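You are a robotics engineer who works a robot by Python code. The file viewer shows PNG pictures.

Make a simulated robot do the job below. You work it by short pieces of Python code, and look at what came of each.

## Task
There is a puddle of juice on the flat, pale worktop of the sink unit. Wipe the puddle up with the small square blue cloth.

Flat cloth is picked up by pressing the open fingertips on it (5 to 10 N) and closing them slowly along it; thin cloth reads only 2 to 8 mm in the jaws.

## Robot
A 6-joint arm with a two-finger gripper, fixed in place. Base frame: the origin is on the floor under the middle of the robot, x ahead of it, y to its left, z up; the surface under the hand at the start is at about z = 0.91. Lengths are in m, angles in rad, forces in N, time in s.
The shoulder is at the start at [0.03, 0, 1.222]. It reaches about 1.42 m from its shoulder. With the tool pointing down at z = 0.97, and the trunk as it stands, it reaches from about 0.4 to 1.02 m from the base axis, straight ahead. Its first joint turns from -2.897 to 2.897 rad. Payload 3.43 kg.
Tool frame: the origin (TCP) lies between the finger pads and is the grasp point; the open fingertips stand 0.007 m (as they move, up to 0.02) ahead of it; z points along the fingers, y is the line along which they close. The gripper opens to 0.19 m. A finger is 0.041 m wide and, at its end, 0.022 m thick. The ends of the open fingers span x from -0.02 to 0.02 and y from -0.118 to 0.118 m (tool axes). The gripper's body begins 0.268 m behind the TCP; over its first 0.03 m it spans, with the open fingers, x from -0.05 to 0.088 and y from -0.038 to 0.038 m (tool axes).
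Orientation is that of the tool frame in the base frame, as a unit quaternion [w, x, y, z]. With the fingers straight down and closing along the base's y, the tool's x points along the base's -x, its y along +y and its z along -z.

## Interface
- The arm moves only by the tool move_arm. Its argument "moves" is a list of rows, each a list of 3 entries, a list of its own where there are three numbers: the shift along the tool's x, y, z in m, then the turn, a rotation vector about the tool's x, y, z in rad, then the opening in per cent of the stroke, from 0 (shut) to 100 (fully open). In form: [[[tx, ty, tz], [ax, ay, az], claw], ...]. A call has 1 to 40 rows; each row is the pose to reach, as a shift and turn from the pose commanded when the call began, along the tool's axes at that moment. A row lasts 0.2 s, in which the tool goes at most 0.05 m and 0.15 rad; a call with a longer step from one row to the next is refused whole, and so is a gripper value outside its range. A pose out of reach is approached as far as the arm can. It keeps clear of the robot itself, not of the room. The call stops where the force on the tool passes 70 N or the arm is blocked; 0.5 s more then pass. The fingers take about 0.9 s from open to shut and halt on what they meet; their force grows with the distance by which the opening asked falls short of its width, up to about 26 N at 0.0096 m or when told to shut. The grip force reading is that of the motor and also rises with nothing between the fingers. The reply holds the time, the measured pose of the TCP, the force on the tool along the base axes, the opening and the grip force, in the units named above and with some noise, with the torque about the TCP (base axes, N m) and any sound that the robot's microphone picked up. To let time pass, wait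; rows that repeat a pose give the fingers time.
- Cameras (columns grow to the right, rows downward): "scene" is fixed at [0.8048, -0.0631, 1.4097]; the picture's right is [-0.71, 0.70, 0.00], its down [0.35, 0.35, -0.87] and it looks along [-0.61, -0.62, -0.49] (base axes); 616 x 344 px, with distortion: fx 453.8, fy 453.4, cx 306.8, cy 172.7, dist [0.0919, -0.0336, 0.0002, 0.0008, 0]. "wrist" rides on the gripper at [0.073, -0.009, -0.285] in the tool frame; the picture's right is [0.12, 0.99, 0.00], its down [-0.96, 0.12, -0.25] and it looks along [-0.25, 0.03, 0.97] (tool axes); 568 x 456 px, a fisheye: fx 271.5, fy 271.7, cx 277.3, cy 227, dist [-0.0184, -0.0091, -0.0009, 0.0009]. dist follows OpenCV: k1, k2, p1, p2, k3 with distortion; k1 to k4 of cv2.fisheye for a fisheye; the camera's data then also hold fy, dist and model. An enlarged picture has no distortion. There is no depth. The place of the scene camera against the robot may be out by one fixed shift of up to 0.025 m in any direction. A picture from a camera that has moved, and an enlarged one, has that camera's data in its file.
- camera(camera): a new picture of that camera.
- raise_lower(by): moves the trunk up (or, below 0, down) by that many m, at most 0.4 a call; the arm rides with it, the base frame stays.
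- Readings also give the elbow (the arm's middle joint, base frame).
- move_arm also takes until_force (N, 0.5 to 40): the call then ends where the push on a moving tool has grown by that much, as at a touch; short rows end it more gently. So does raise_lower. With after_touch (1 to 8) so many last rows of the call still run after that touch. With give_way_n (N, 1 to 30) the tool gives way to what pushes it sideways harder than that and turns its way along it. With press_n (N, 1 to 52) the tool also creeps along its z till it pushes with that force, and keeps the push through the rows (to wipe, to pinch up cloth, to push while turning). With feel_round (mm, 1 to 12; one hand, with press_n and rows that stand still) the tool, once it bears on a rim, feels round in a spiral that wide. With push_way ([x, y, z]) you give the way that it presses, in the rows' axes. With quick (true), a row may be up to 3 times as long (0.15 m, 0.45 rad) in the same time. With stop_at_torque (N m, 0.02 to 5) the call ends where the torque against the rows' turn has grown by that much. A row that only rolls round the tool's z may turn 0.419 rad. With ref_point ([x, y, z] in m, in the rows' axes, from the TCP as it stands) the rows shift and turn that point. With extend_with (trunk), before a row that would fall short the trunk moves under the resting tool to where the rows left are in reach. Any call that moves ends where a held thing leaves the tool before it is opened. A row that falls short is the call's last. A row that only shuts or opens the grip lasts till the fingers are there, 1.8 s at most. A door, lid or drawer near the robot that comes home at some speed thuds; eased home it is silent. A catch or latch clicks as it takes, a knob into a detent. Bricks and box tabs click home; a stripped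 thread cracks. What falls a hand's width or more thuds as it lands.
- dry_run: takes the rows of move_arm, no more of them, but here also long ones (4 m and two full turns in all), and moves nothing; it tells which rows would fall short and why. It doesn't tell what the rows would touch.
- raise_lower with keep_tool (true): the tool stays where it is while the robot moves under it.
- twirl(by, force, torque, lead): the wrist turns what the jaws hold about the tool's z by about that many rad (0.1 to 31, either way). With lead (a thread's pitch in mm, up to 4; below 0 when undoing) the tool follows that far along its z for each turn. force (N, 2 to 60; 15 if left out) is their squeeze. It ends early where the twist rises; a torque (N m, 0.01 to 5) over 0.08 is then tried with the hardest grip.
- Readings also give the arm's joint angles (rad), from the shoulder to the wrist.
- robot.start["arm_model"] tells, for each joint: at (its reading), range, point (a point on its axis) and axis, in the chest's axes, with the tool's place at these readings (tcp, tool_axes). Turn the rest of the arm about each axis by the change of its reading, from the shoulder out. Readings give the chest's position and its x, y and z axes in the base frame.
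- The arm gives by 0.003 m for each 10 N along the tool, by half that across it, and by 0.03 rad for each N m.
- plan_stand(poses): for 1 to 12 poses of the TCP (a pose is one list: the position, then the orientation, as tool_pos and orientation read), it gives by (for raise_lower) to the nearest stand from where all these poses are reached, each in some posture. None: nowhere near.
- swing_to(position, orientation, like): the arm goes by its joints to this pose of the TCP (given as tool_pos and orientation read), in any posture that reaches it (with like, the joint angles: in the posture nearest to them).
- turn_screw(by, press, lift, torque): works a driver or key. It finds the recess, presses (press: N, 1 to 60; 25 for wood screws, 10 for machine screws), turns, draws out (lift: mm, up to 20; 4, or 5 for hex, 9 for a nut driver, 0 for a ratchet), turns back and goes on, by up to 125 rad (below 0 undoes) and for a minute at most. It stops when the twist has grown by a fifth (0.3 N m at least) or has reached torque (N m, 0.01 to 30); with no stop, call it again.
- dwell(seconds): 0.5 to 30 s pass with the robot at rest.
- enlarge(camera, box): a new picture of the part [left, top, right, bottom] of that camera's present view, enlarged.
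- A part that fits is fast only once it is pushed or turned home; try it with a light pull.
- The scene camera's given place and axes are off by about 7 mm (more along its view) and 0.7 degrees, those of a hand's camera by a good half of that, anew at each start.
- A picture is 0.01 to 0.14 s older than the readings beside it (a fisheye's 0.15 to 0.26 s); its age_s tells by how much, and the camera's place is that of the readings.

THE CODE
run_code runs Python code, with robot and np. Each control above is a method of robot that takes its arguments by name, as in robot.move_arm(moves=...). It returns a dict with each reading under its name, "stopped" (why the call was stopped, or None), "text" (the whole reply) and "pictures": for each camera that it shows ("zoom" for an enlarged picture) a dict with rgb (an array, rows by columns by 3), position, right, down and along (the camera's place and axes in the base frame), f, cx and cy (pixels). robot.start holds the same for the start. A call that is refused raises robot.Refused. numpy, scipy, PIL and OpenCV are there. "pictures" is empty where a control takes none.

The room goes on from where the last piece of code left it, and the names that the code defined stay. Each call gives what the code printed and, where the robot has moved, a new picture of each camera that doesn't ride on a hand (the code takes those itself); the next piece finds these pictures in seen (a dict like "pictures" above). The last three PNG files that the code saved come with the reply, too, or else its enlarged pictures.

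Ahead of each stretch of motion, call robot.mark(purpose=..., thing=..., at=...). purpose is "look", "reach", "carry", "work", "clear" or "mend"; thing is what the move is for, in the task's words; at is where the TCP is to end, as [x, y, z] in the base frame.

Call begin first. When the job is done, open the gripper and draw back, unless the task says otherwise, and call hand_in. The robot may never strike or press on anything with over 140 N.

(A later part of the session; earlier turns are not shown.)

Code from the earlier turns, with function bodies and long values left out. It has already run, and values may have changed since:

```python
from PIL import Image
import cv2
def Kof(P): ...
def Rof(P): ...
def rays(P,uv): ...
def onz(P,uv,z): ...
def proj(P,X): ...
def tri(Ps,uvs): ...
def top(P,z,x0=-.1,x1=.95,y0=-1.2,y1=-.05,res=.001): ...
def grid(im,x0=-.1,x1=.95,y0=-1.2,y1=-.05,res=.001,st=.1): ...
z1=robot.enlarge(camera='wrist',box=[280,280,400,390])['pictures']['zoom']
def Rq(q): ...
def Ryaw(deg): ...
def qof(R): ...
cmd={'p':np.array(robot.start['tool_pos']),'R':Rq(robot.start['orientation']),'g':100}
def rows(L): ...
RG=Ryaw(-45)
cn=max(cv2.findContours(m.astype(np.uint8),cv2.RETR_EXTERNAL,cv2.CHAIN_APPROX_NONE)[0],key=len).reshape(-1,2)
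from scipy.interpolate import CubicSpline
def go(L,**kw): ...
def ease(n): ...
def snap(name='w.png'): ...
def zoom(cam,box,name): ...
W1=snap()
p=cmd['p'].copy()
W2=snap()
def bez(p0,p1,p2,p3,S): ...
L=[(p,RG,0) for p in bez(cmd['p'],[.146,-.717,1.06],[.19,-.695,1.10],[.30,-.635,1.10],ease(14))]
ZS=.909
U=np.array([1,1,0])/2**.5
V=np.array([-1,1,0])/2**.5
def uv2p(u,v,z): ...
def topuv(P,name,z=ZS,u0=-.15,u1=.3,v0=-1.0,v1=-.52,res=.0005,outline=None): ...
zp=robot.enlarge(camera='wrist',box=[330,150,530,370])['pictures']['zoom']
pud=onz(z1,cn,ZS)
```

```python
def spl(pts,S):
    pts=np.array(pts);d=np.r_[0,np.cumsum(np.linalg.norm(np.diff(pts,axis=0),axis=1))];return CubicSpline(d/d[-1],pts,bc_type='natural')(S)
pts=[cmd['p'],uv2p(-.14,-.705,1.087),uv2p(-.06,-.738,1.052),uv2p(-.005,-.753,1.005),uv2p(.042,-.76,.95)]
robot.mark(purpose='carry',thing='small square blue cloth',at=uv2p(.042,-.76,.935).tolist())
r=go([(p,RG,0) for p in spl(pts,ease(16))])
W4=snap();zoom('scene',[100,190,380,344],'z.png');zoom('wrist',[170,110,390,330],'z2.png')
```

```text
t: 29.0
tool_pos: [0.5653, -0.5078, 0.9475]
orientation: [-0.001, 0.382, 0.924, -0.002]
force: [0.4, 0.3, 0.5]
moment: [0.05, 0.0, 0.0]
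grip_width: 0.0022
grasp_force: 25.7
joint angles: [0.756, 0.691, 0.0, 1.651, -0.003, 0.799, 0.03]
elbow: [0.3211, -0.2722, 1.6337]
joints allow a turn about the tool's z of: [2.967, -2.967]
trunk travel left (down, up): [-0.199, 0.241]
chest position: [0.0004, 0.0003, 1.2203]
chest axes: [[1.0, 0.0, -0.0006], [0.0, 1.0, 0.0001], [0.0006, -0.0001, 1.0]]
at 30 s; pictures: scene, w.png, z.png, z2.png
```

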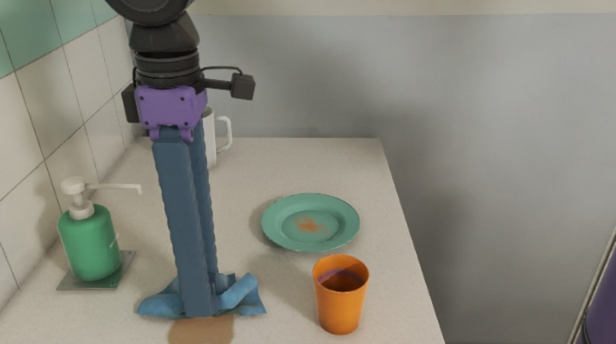

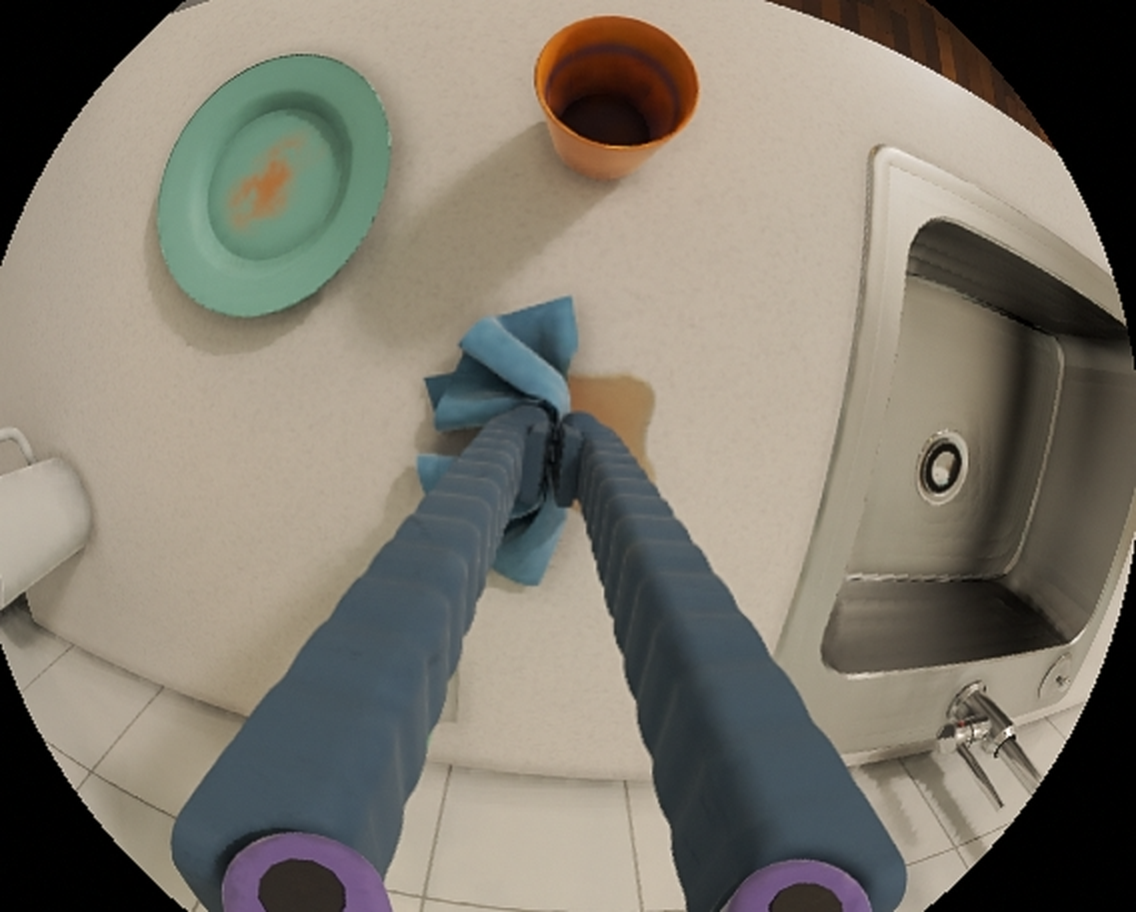

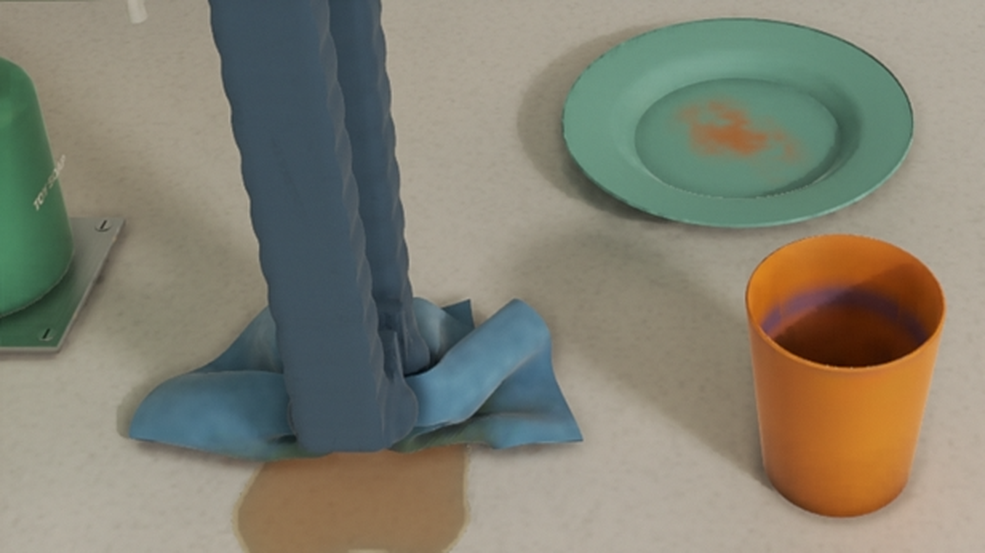

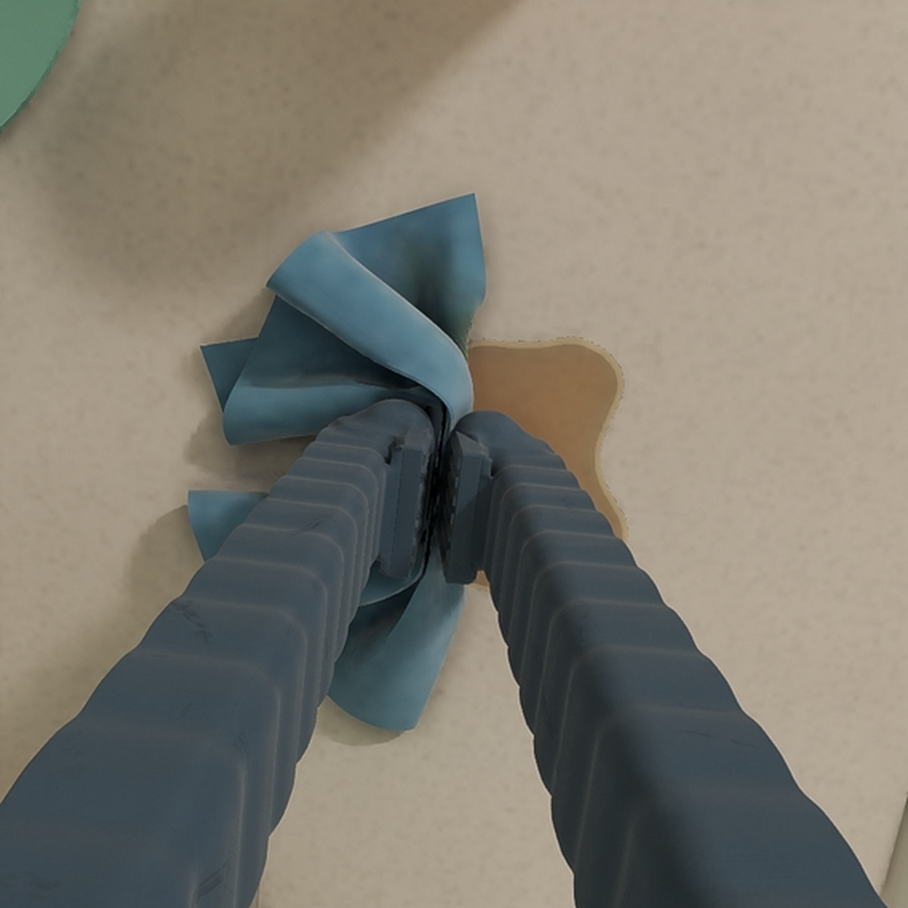

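```python
robot.mark(purpose='work',thing='puddle of juice',at=uv2p(.15,-.76,.933).tolist())
r=go([(uv2p(.042,-.76,z),RG,0) for z in np.arange(.947,.922,-.003)],until_force=3)
z=cmd['p'][2];cmd['p']=uv2p(.042,-.76,z)
r=go([(uv2p(u,-.76,z),RG,0) for u in np.linspace(.042,.15,17)[1:]],press_n=5)
W5=snap();zoom('scene',[60,190,340,344],'z.png');zoom('wrist',[130,110,350,330],'z2.png')
```

```text
t: 31.9
tool_pos: [0.567, -0.509, 0.9342]
orientation: [-0.001, 0.382, 0.924, -0.002]
force: [1.0, 1.2, 1.7]
moment: [0.0, -0.04, 0.0]
grip_width: 0.0022
grasp_force: 25.9
joint angles: [0.757, 0.705, 0.0, 1.656, -0.003, 0.78, 0.028]
elbow: [0.3251, -0.2749, 1.6241]
joints allow a turn about the tool's z of: [2.967, -2.967]
trunk travel left (down, up): [-0.199, 0.241]
chest position: [0.0004, 0.0004, 1.2203]
chest axes: [[1.0, 0.0, -0.0007], [0.0, 1.0, 0.0], [0.0007, 0.0, 1.0]]
stopped in row 7: the force on the tool changed by as much as was asked; the commanded pose now lies on the row's line, as far along as the tool got
t: 35.5
tool_pos: [0.6434, -0.4327, 0.9322]
orientation: [-0.001, 0.381, 0.924, -0.004]
force: [-1.4, -1.5, 5.5]
moment: [-0.09, 0.1, -0.03]
grip_width: 0.0022
grasp_force: 25.4
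joint angles: [0.609, 0.724, 0.0, 1.623, -0.01, 0.796, 0.18]
elbow: [0.3664, -0.2381, 1.6181]
joints allow a turn about the tool's z of: [2.793, -3.142]
trunk travel left (down, up): [-0.199, 0.241]
chest position: [0.0004, 0.0004, 1.2203]
chest axes: [[1.0, 0.0, -0.0006], [0.0, 1.0, 0.0], [0.0006, 0.0, 1.0]]
at 37 s; pictures: scene, w.png, z.png, z2.png
```

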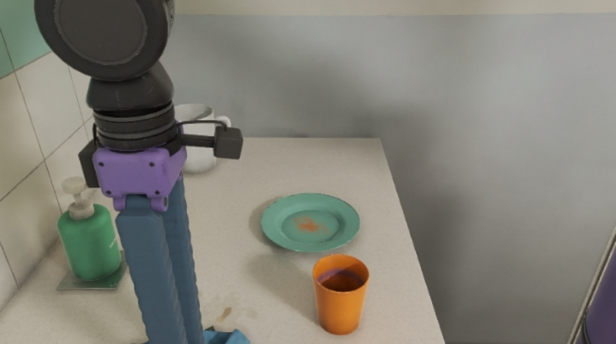

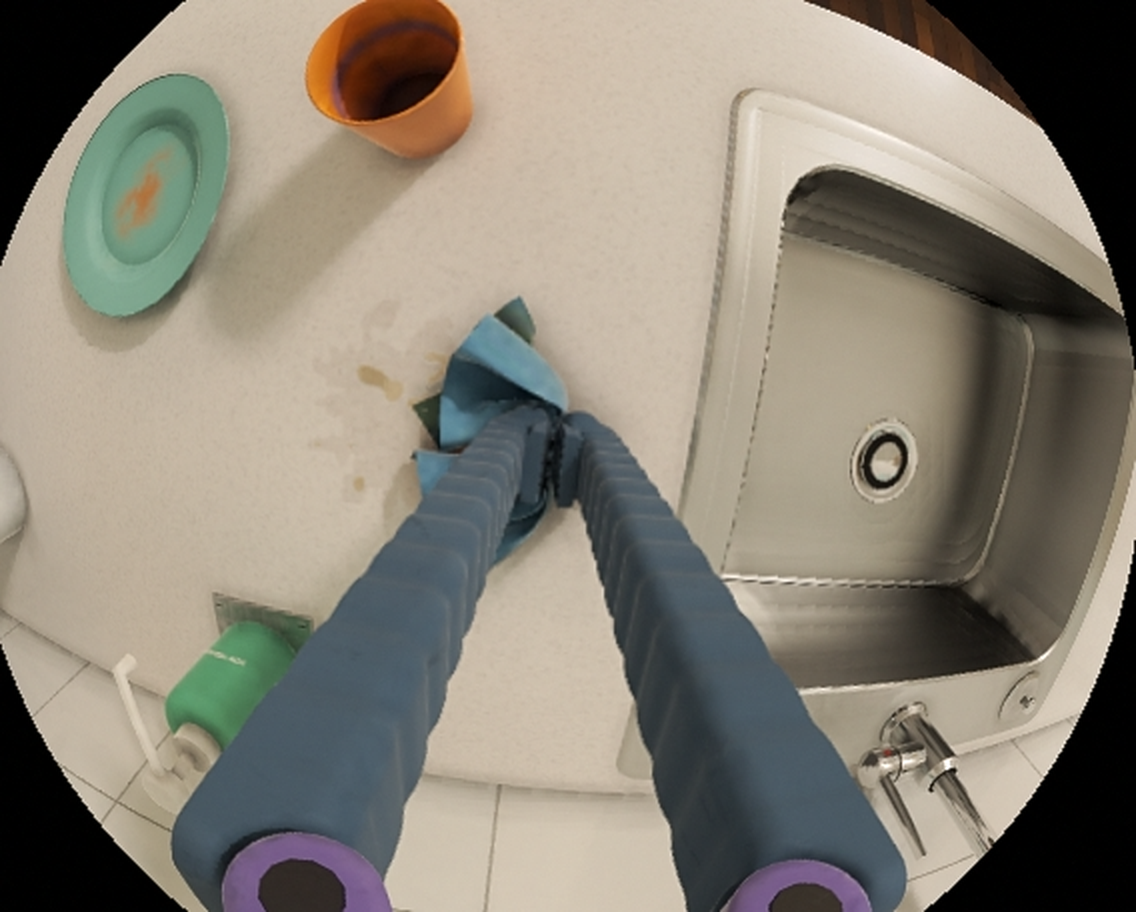

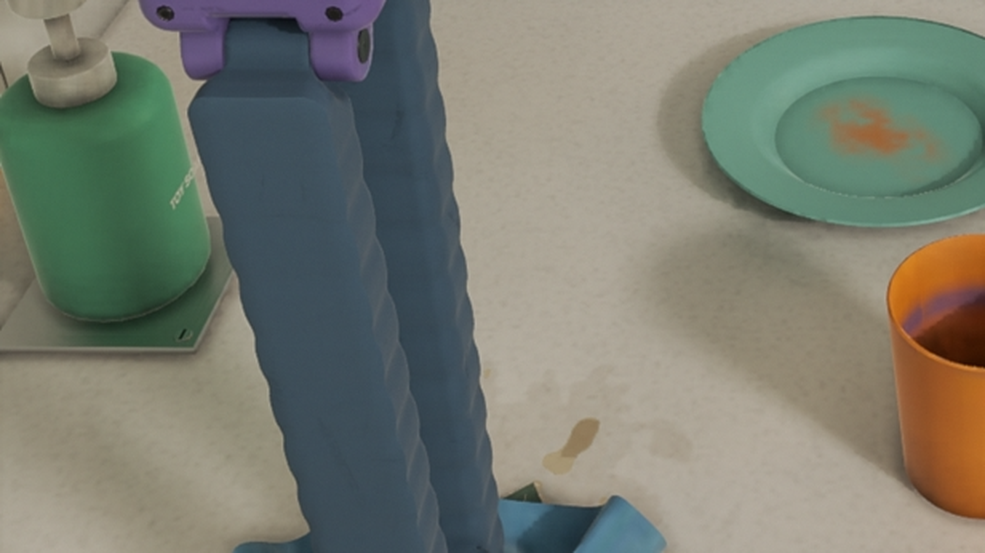

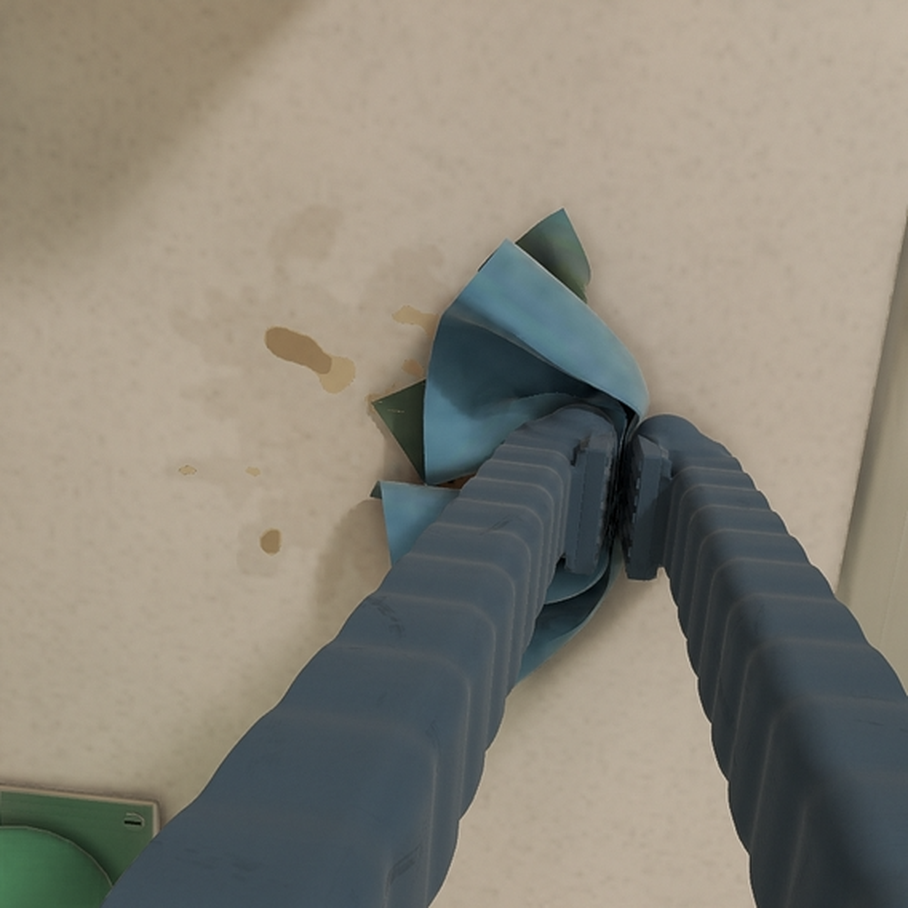

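```python
zp=robot.enlarge(camera='wrist',box=[120,110,340,330])['pictures']['zoom']
im=topuv(zp,'t.png',u0=-.06,u1=.22,v0=-.88,v1=-.62,res=.0003,outline=pud)
```

```text
at 37 s; pictures: t.png
```

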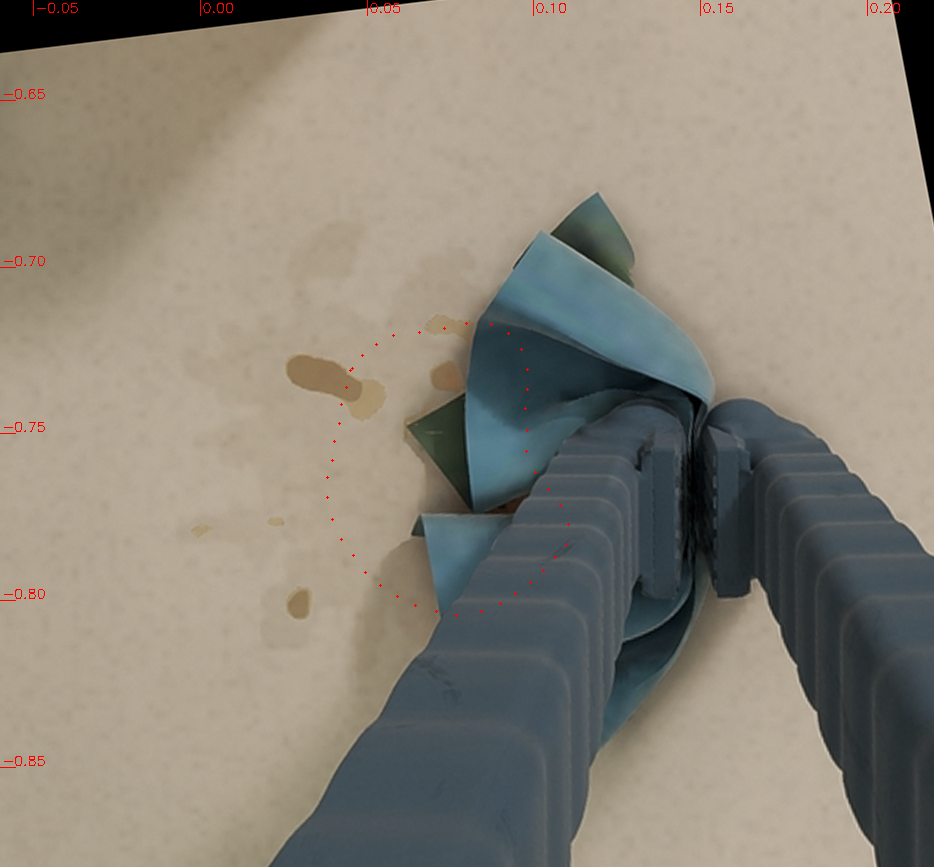

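```python
z=cmd['p'][2];cmd['p']=uv2p(.15,-.76,z)
pts=[uv2p(u,v,z) for u,v in [(.15,-.76),(.143,-.774),(.12,-.782),(.07,-.783),(.02,-.78),(-.005,-.765)]]
robot.mark(purpose='work',thing='puddle of juice',at=pts[-1].tolist())
r=go([(p,RG,0) for p in spl(pts,np.linspace(0,1,27)[1:])],press_n=5)
cmd['p']=np.r_[pts[-1][:2],cmd['p'][2]]
W6=snap();zoom('scene',[100,190,380,344],'z.png')
zp=robot.enlarge(camera='wrist',box=[200,110,440,350])['pictures']['zoom']
im=topuv(zp,'t.png',u0=-.08,u1=.22,v0=-.88,v1=-.62,res=.0003,outline=pud)
```

```text
t: 42.9
tool_pos: [0.5385, -0.5456, 0.9322]
orientation: [0.001, 0.381, 0.924, -0.002]
force: [1.3, 1.0, 6.1]
moment: [0.0, 0.0, -0.01]
grip_width: 0.0022
grasp_force: 25.6
joint angles: [0.82, 0.716, 0.0, 1.642, -0.003, 0.78, -0.035]
elbow: [0.3096, -0.2971, 1.6219]
joints allow a turn about the tool's z of: [2.967, -2.967]
trunk travel left (down, up): [-0.199, 0.241]
chest position: [0.0003, 0.0005, 1.2203]
chest axes: [[1.0, 0.0, -0.0006], [0.0, 1.0, -0.0001], [0.0006, 0.0001, 1.0]]
at 43 s; pictures: scene, w.png, z.png, t.png
```

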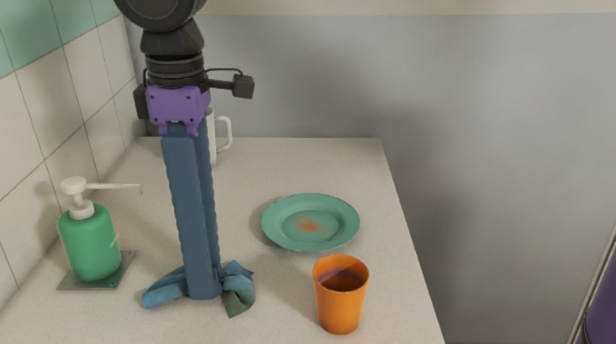

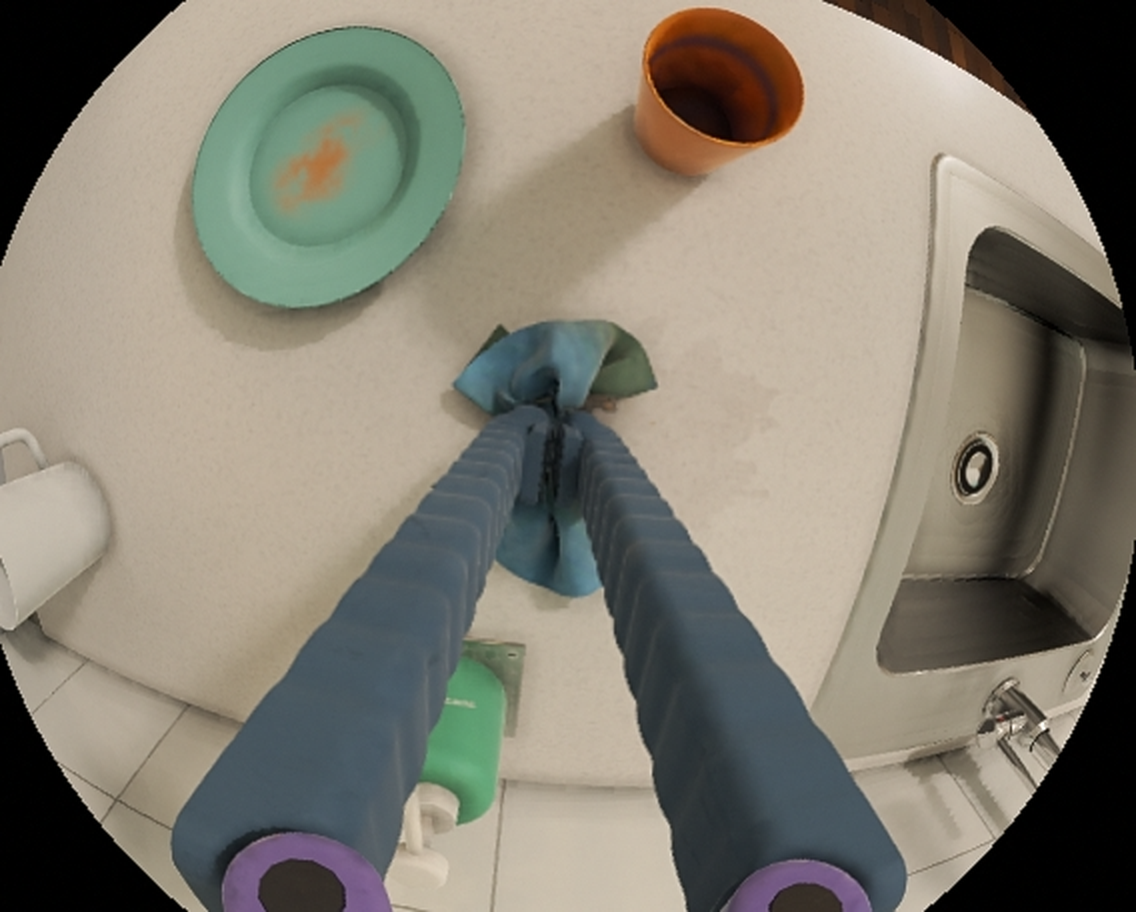

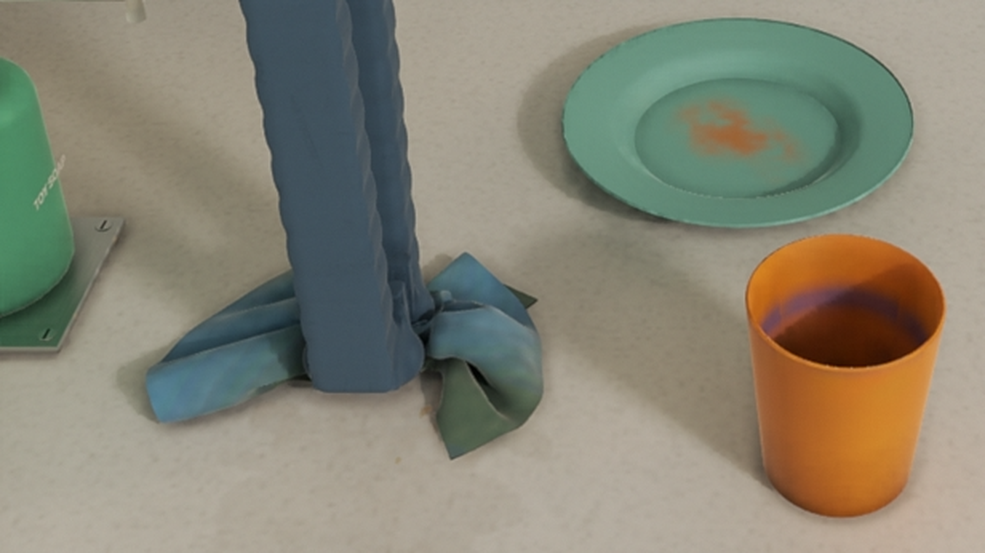

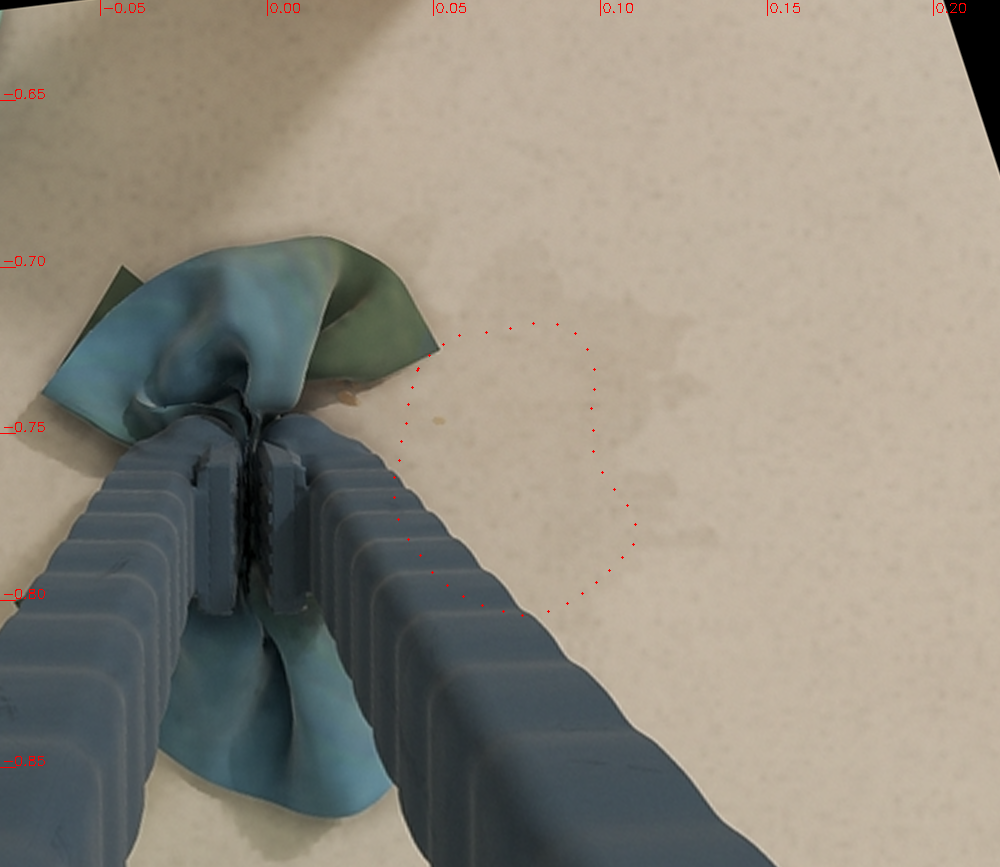

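```python
z=cmd['p'][2]
pts=[uv2p(u,v,z) for u,v in [(-.005,-.765),(-.003,-.745),(.015,-.731),(.06,-.727),(.11,-.727),(.15,-.735)]]
robot.mark(purpose='work',thing='puddle of juice',at=pts[-1].tolist())
r=go([(p,RG,0) for p in spl(pts,np.linspace(0,1,27)[1:])],press_n=5)
cmd['p']=np.r_[pts[-1][:2],cmd['p'][2]]
W7=snap();zoom('scene',[100,190,380,344],'z.png')
zp=robot.enlarge(camera='wrist',box=[100,110,340,350])['pictures']['zoom']
im=topuv(zp,'t.png',u0=-.1,u1=.22,v0=-.88,v1=-.62,res=.0003,outline=pud)
```

```text
t: 48.7
tool_pos: [0.6262, -0.4137, 0.9326]
orientation: [-0.002, 0.381, 0.925, -0.004]
force: [-1.8, -0.5, 5.3]
moment: [-0.06, 0.11, 0.03]
grip_width: 0.0022
grasp_force: 25.9
joint angles: [0.604, 0.693, 0.0, 1.695, -0.012, 0.757, 0.188]
elbow: [0.3587, -0.2261, 1.632]
joints allow a turn about the tool's z of: [2.793, -3.142]
trunk travel left (down, up): [-0.199, 0.241]
chest position: [0.0004, 0.0005, 1.2203]
chest axes: [[1.0, 0.0, -0.0006], [0.0, 1.0, -0.0002], [0.0006, 0.0002, 1.0]]
at 49 s; pictures: scene, w.png, z.png, t.png
```

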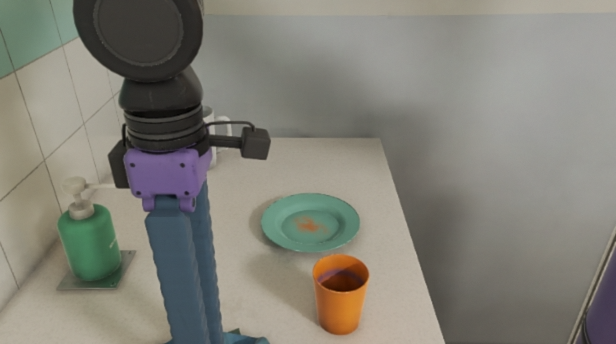

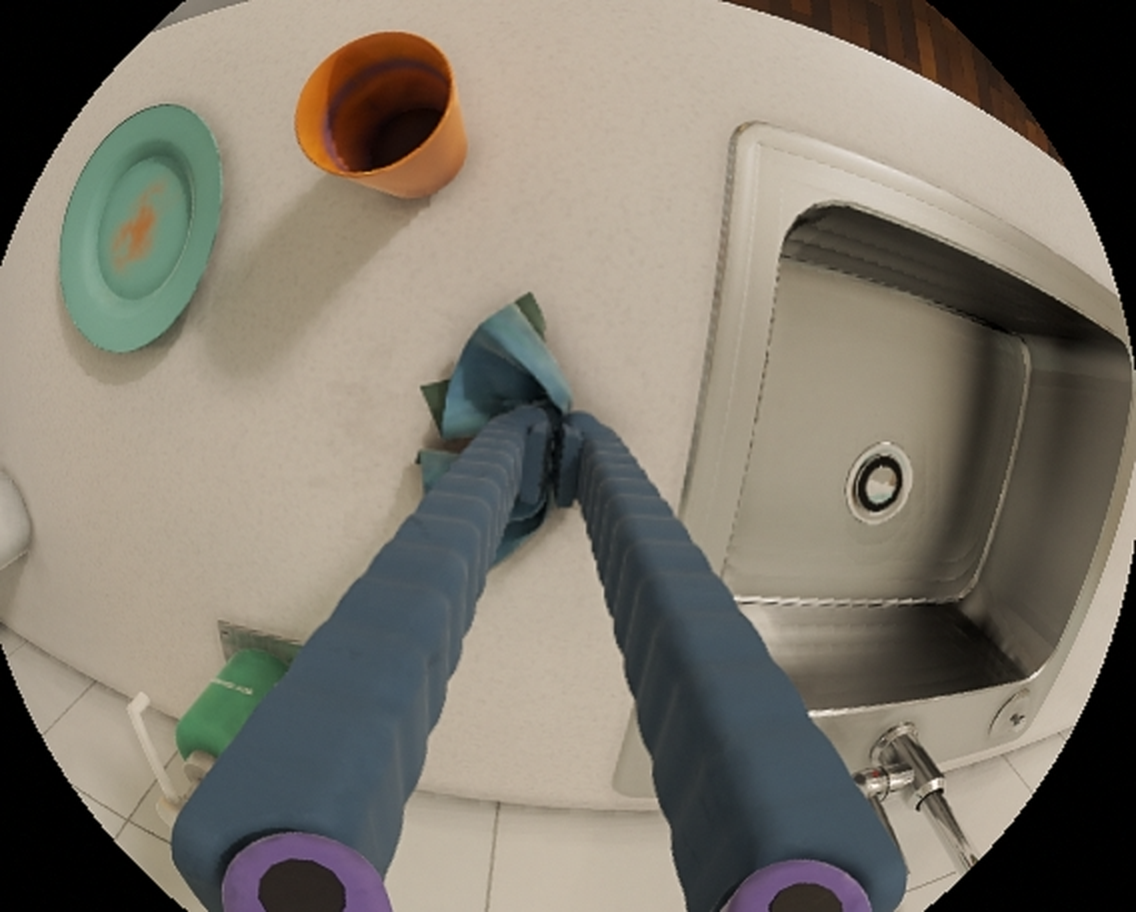

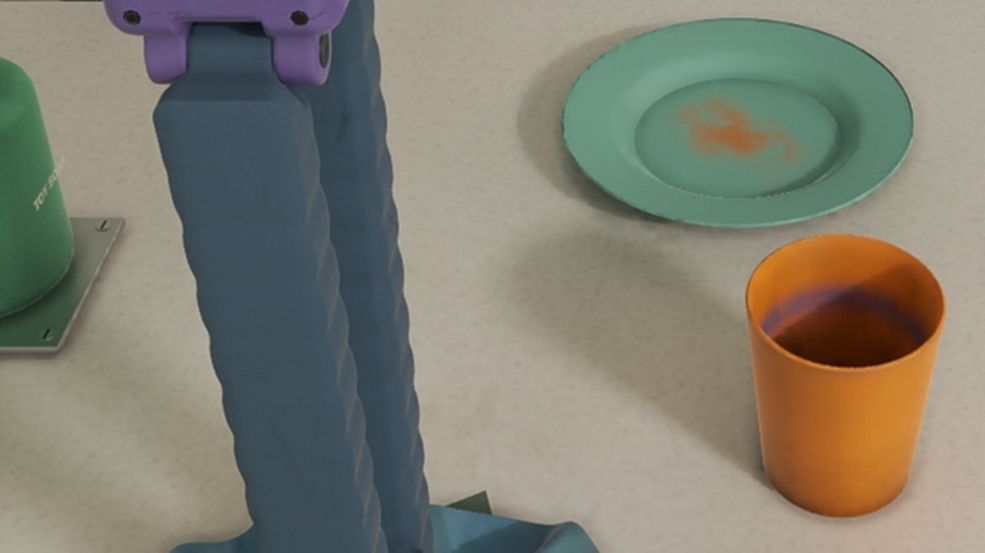

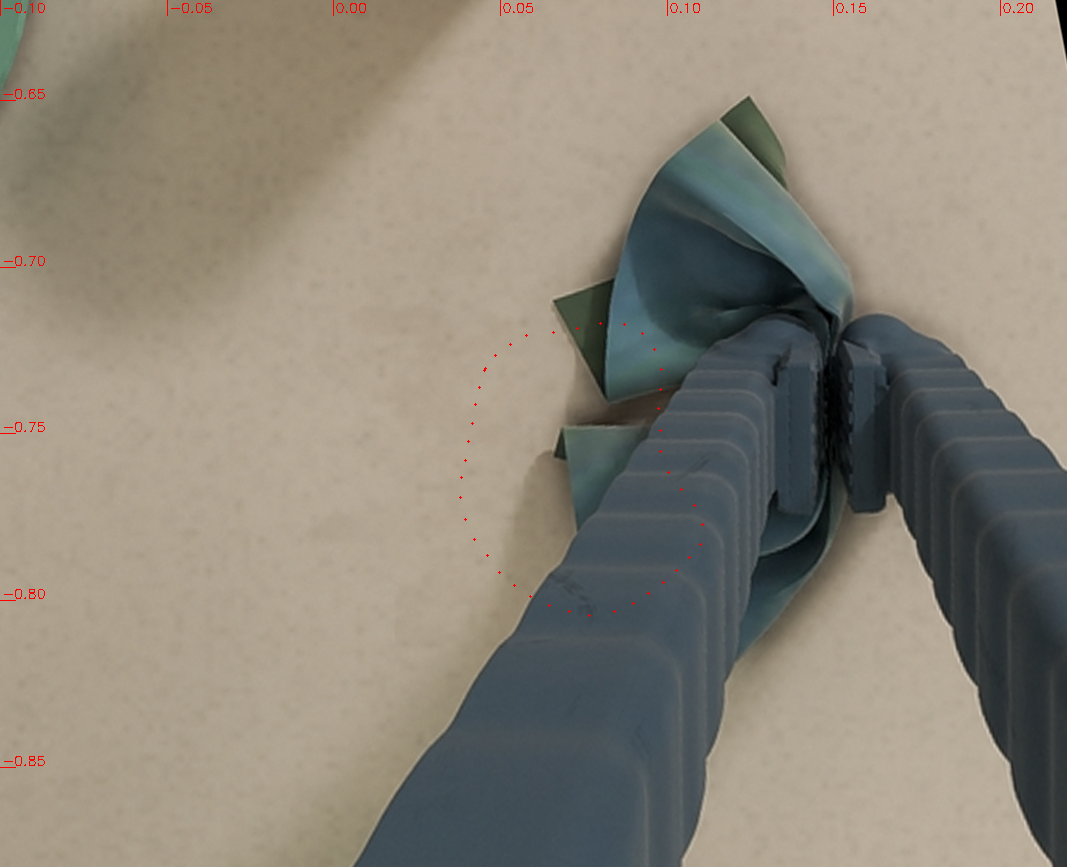

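```python
z=cmd['p'][2]
pts=[uv2p(u,v,z) for u,v in [(.15,-.735),(.143,-.748),(.12,-.756),(.07,-.756),(.005,-.745)]]
robot.mark(purpose='work',thing='puddle of juice',at=pts[-1].tolist())
r=go([(p,RG,0) for p in spl(pts,np.linspace(0,1,23)[1:])],press_n=5)
cmd['p']=np.r_[pts[-1][:2],cmd['p'][2]]
W8=snap();zoom('scene',[100,190,380,344],'z.png')
zp=robot.enlarge(camera='wrist',box=[200,110,440,350])['pictures']['zoom']
im=topuv(zp,'t.png',u0=-.08,u1=.22,v0=-.88,v1=-.62,res=.0003,outline=pud)
```

```text
t: 54.0
tool_pos: [0.5315, -0.5231, 0.9329]
orientation: [0.001, 0.382, 0.924, -0.001]
force: [1.2, 1.1, 3.2]
moment: [0.02, -0.02, -0.02]
grip_width: 0.0022
grasp_force: 25.6
joint angles: [0.806, 0.689, 0.0, 1.702, -0.002, 0.749, -0.023]
elbow: [0.309, -0.2847, 1.6329]
joints allow a turn about the tool's z of: [2.967, -2.967]
trunk travel left (down, up): [-0.199, 0.241]
chest position: [0.0003, 0.0005, 1.2203]
chest axes: [[1.0, 0.0, -0.0006], [0.0, 1.0, -0.0001], [0.0006, 0.0001, 1.0]]
at 55 s; pictures: scene, w.png, z.png, t.png
```

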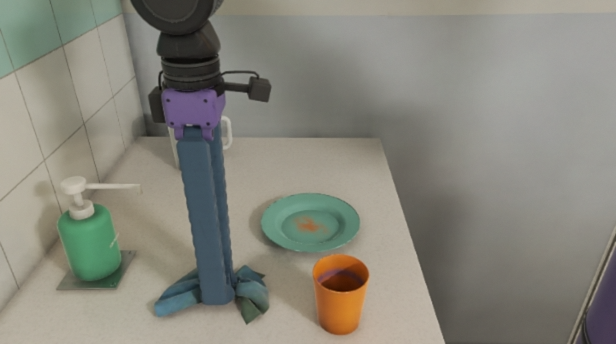

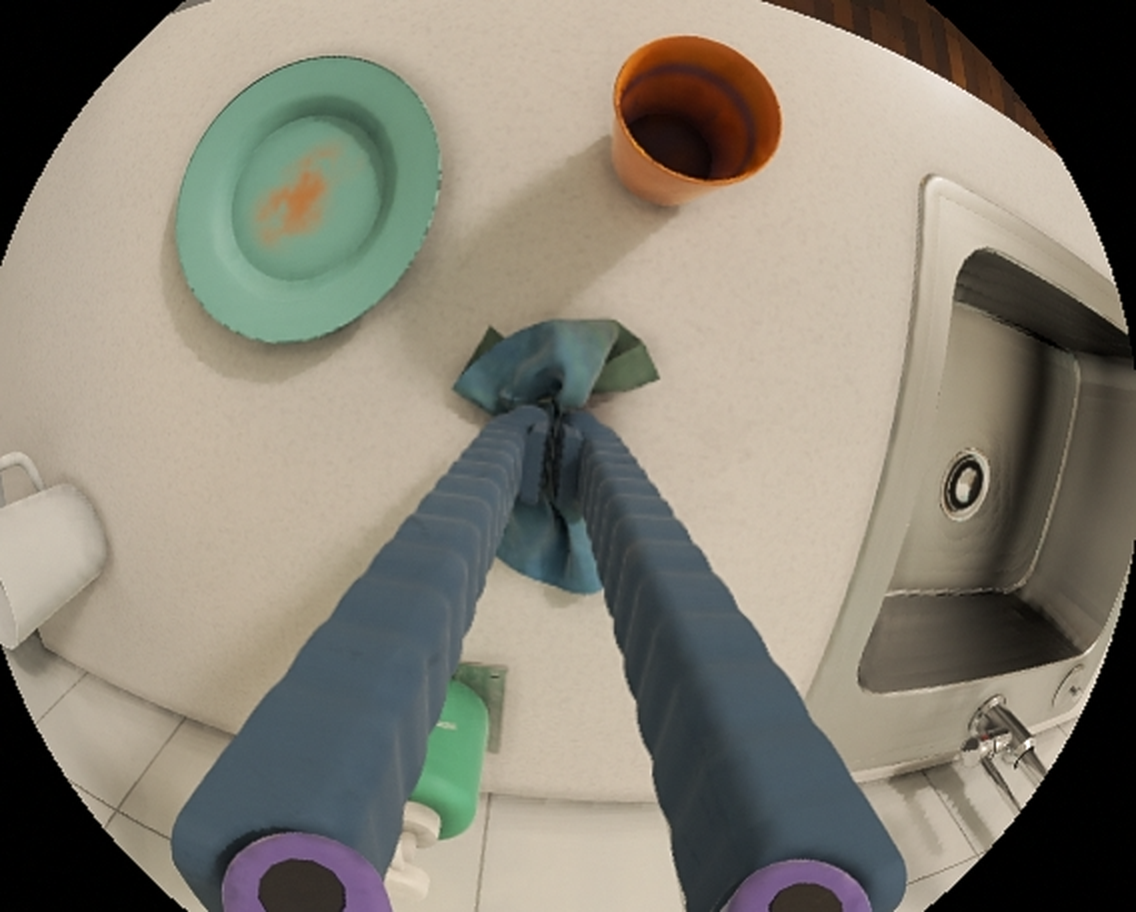

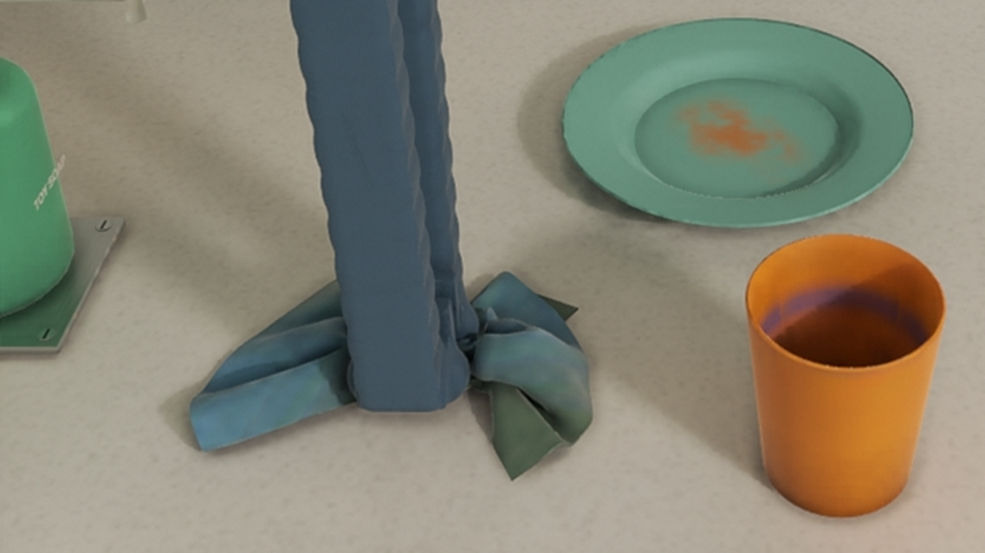

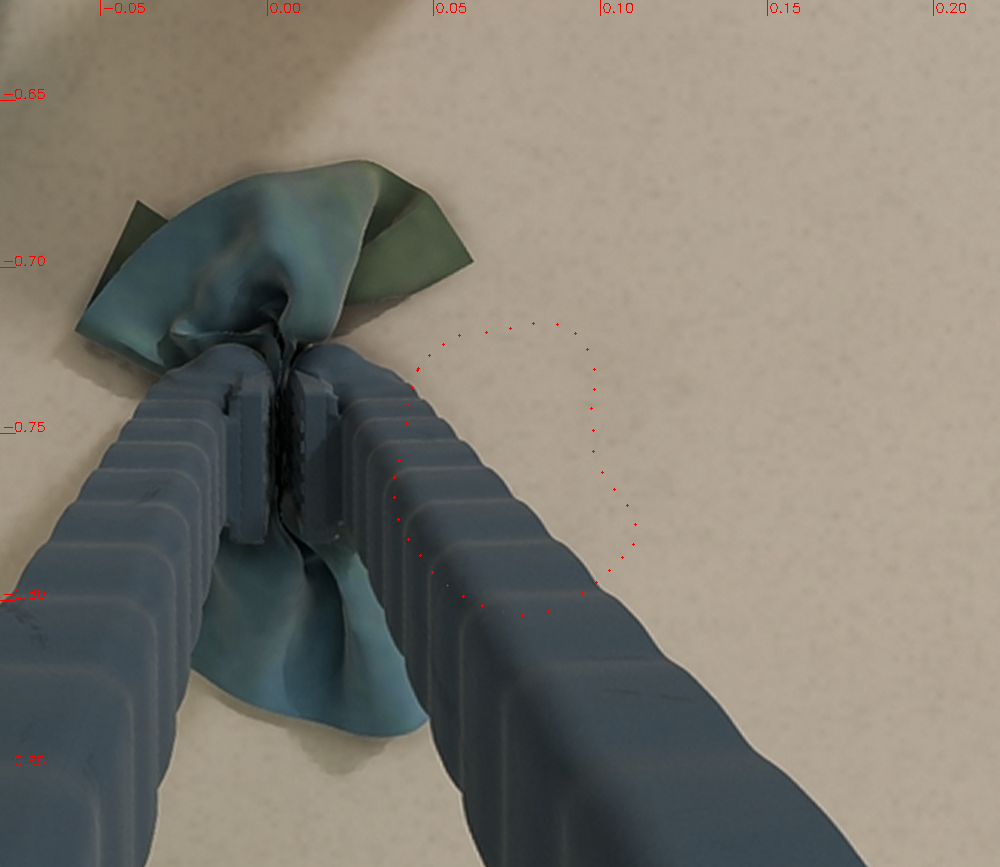

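```python
robot.mark(purpose='carry',thing='small square blue cloth',at=[.146,-.717,.94])
P=bez(cmd['p'],uv2p(.005,-.742,1.06),uv2p(-.05,-.725,1.095),uv2p(-.21,-.68,1.095),ease(15))
r=go([(p,RG,0) for p in P])
W9=snap();zoom('scene',[100,190,380,344],'z.png')
zp=robot.enlarge(camera='wrist',box=[300,150,500,370])['pictures']['zoom']
im=topuv(zp,'t.png',u0=-.12,u1=.26,v0=-.92,v1=-.58,res=.0004,outline=pud)
```

```text
t: 58.5
tool_pos: [0.3329, -0.6289, 1.0931]
orientation: [0.0, 0.38, 0.925, -0.001]
force: [0.0, 0.2, -0.4]
moment: [0.02, 0.03, -0.01]
grip_width: 0.0022
grasp_force: 25.3
joint angles: [1.122, 0.492, 0.0, 1.644, -0.003, 1.002, -0.337]
elbow: [0.1628, -0.28, 1.7016]
joints allow a turn about the tool's z of: [3.316, -2.618]
trunk travel left (down, up): [-0.199, 0.241]
chest position: [0.0002, 0.0003, 1.2203]
chest axes: [[1.0, 0.0, -0.0005], [0.0, 1.0, 0.0], [0.0005, 0.0, 1.0]]
at 59 s; pictures: scene, w.png, z.png, t.png
```

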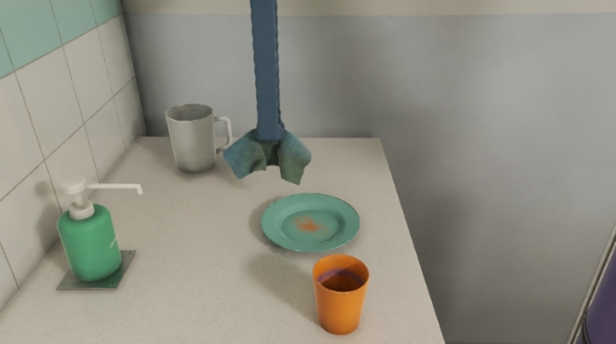

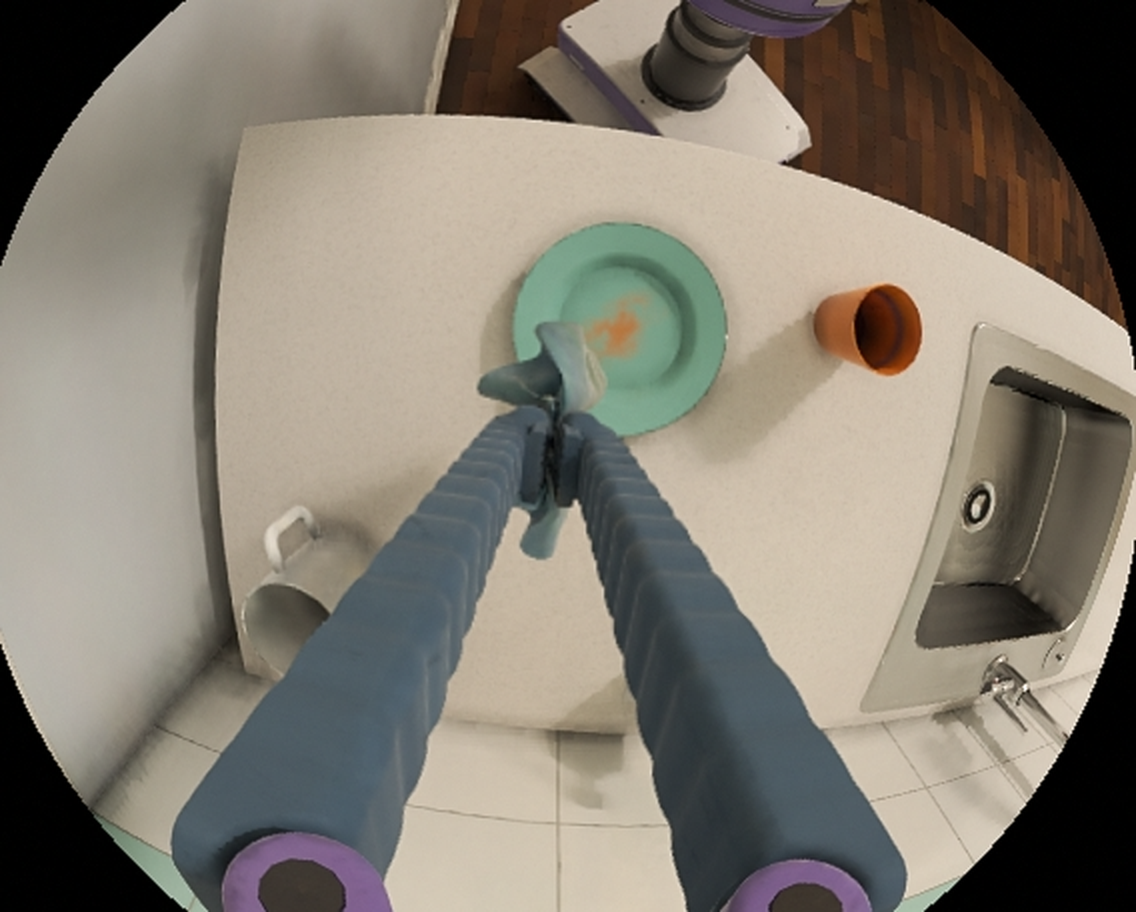

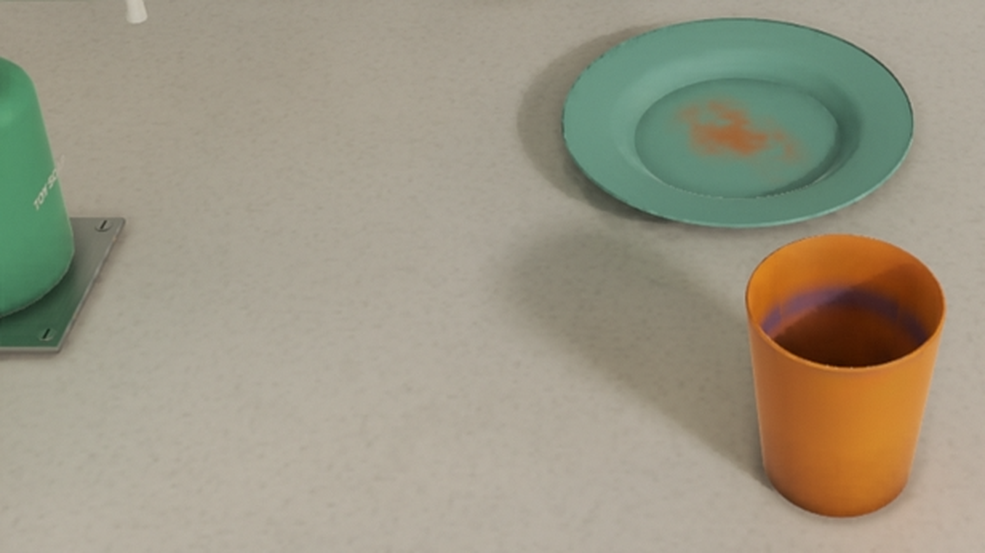

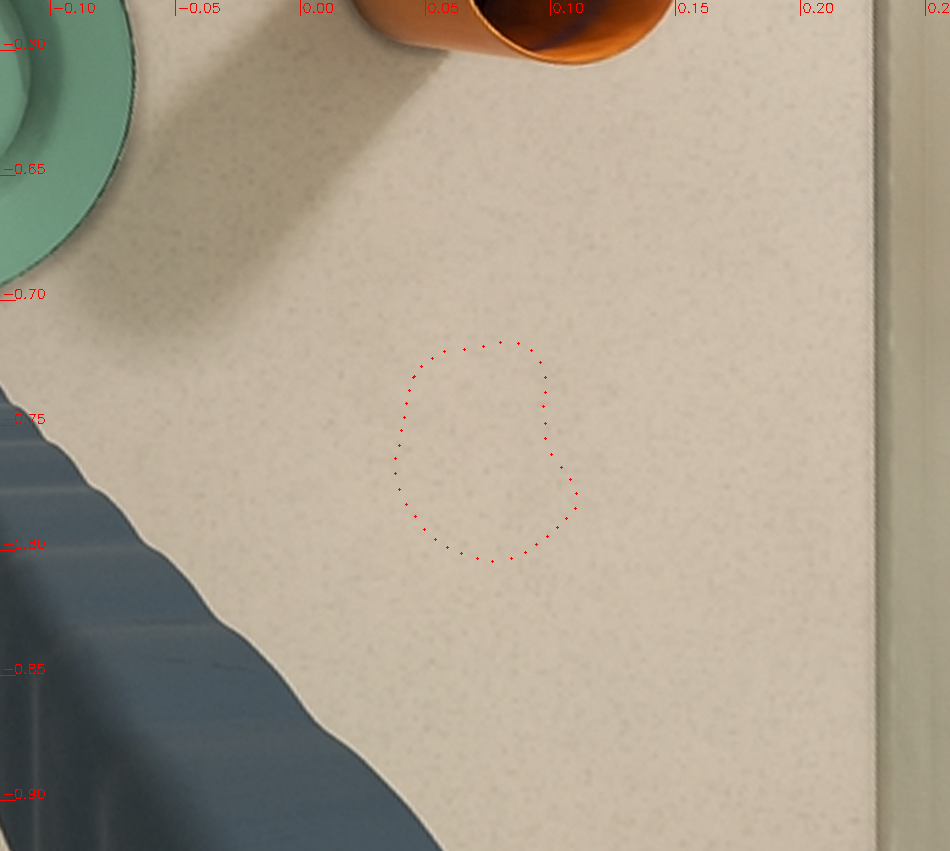

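```python
robot.mark(purpose='carry',thing='small square blue cloth',at=[.146,-.717,.941])
end=np.array([.146,-.717,.941])
P=bez(cmd['p'],uv2p(-.34,-.635,1.09),end+[0,0,.12],end,ease(16))
r=go([(p,RG,0) for p in P])
W10=snap();zoom('scene',[230,100,390,210],'z.png')
```

```text
t: 63.0
tool_pos: [0.1443, -0.7171, 0.9402]
orientation: [-0.002, 0.381, 0.924, -0.001]
force: [-0.4, 0.3, 1.2]
moment: [-0.02, 0.01, -0.02]
grip_width: 0.0022
grasp_force: 25.9
joint angles: [1.408, 0.682, 0.0, 1.695, -0.007, 0.763, -0.621]
elbow: [0.0946, -0.3892, 1.6357]
joints allow a turn about the tool's z of: [3.491, -2.269]
trunk travel left (down, up): [-0.199, 0.241]
chest position: [-0.0002, 0.0003, 1.2203]
chest axes: [[1.0, 0.0, -0.0002], [0.0, 1.0, 0.0001], [0.0002, -0.0001, 1.0]]
at 63 s; pictures: scene, w.png, z.png
```

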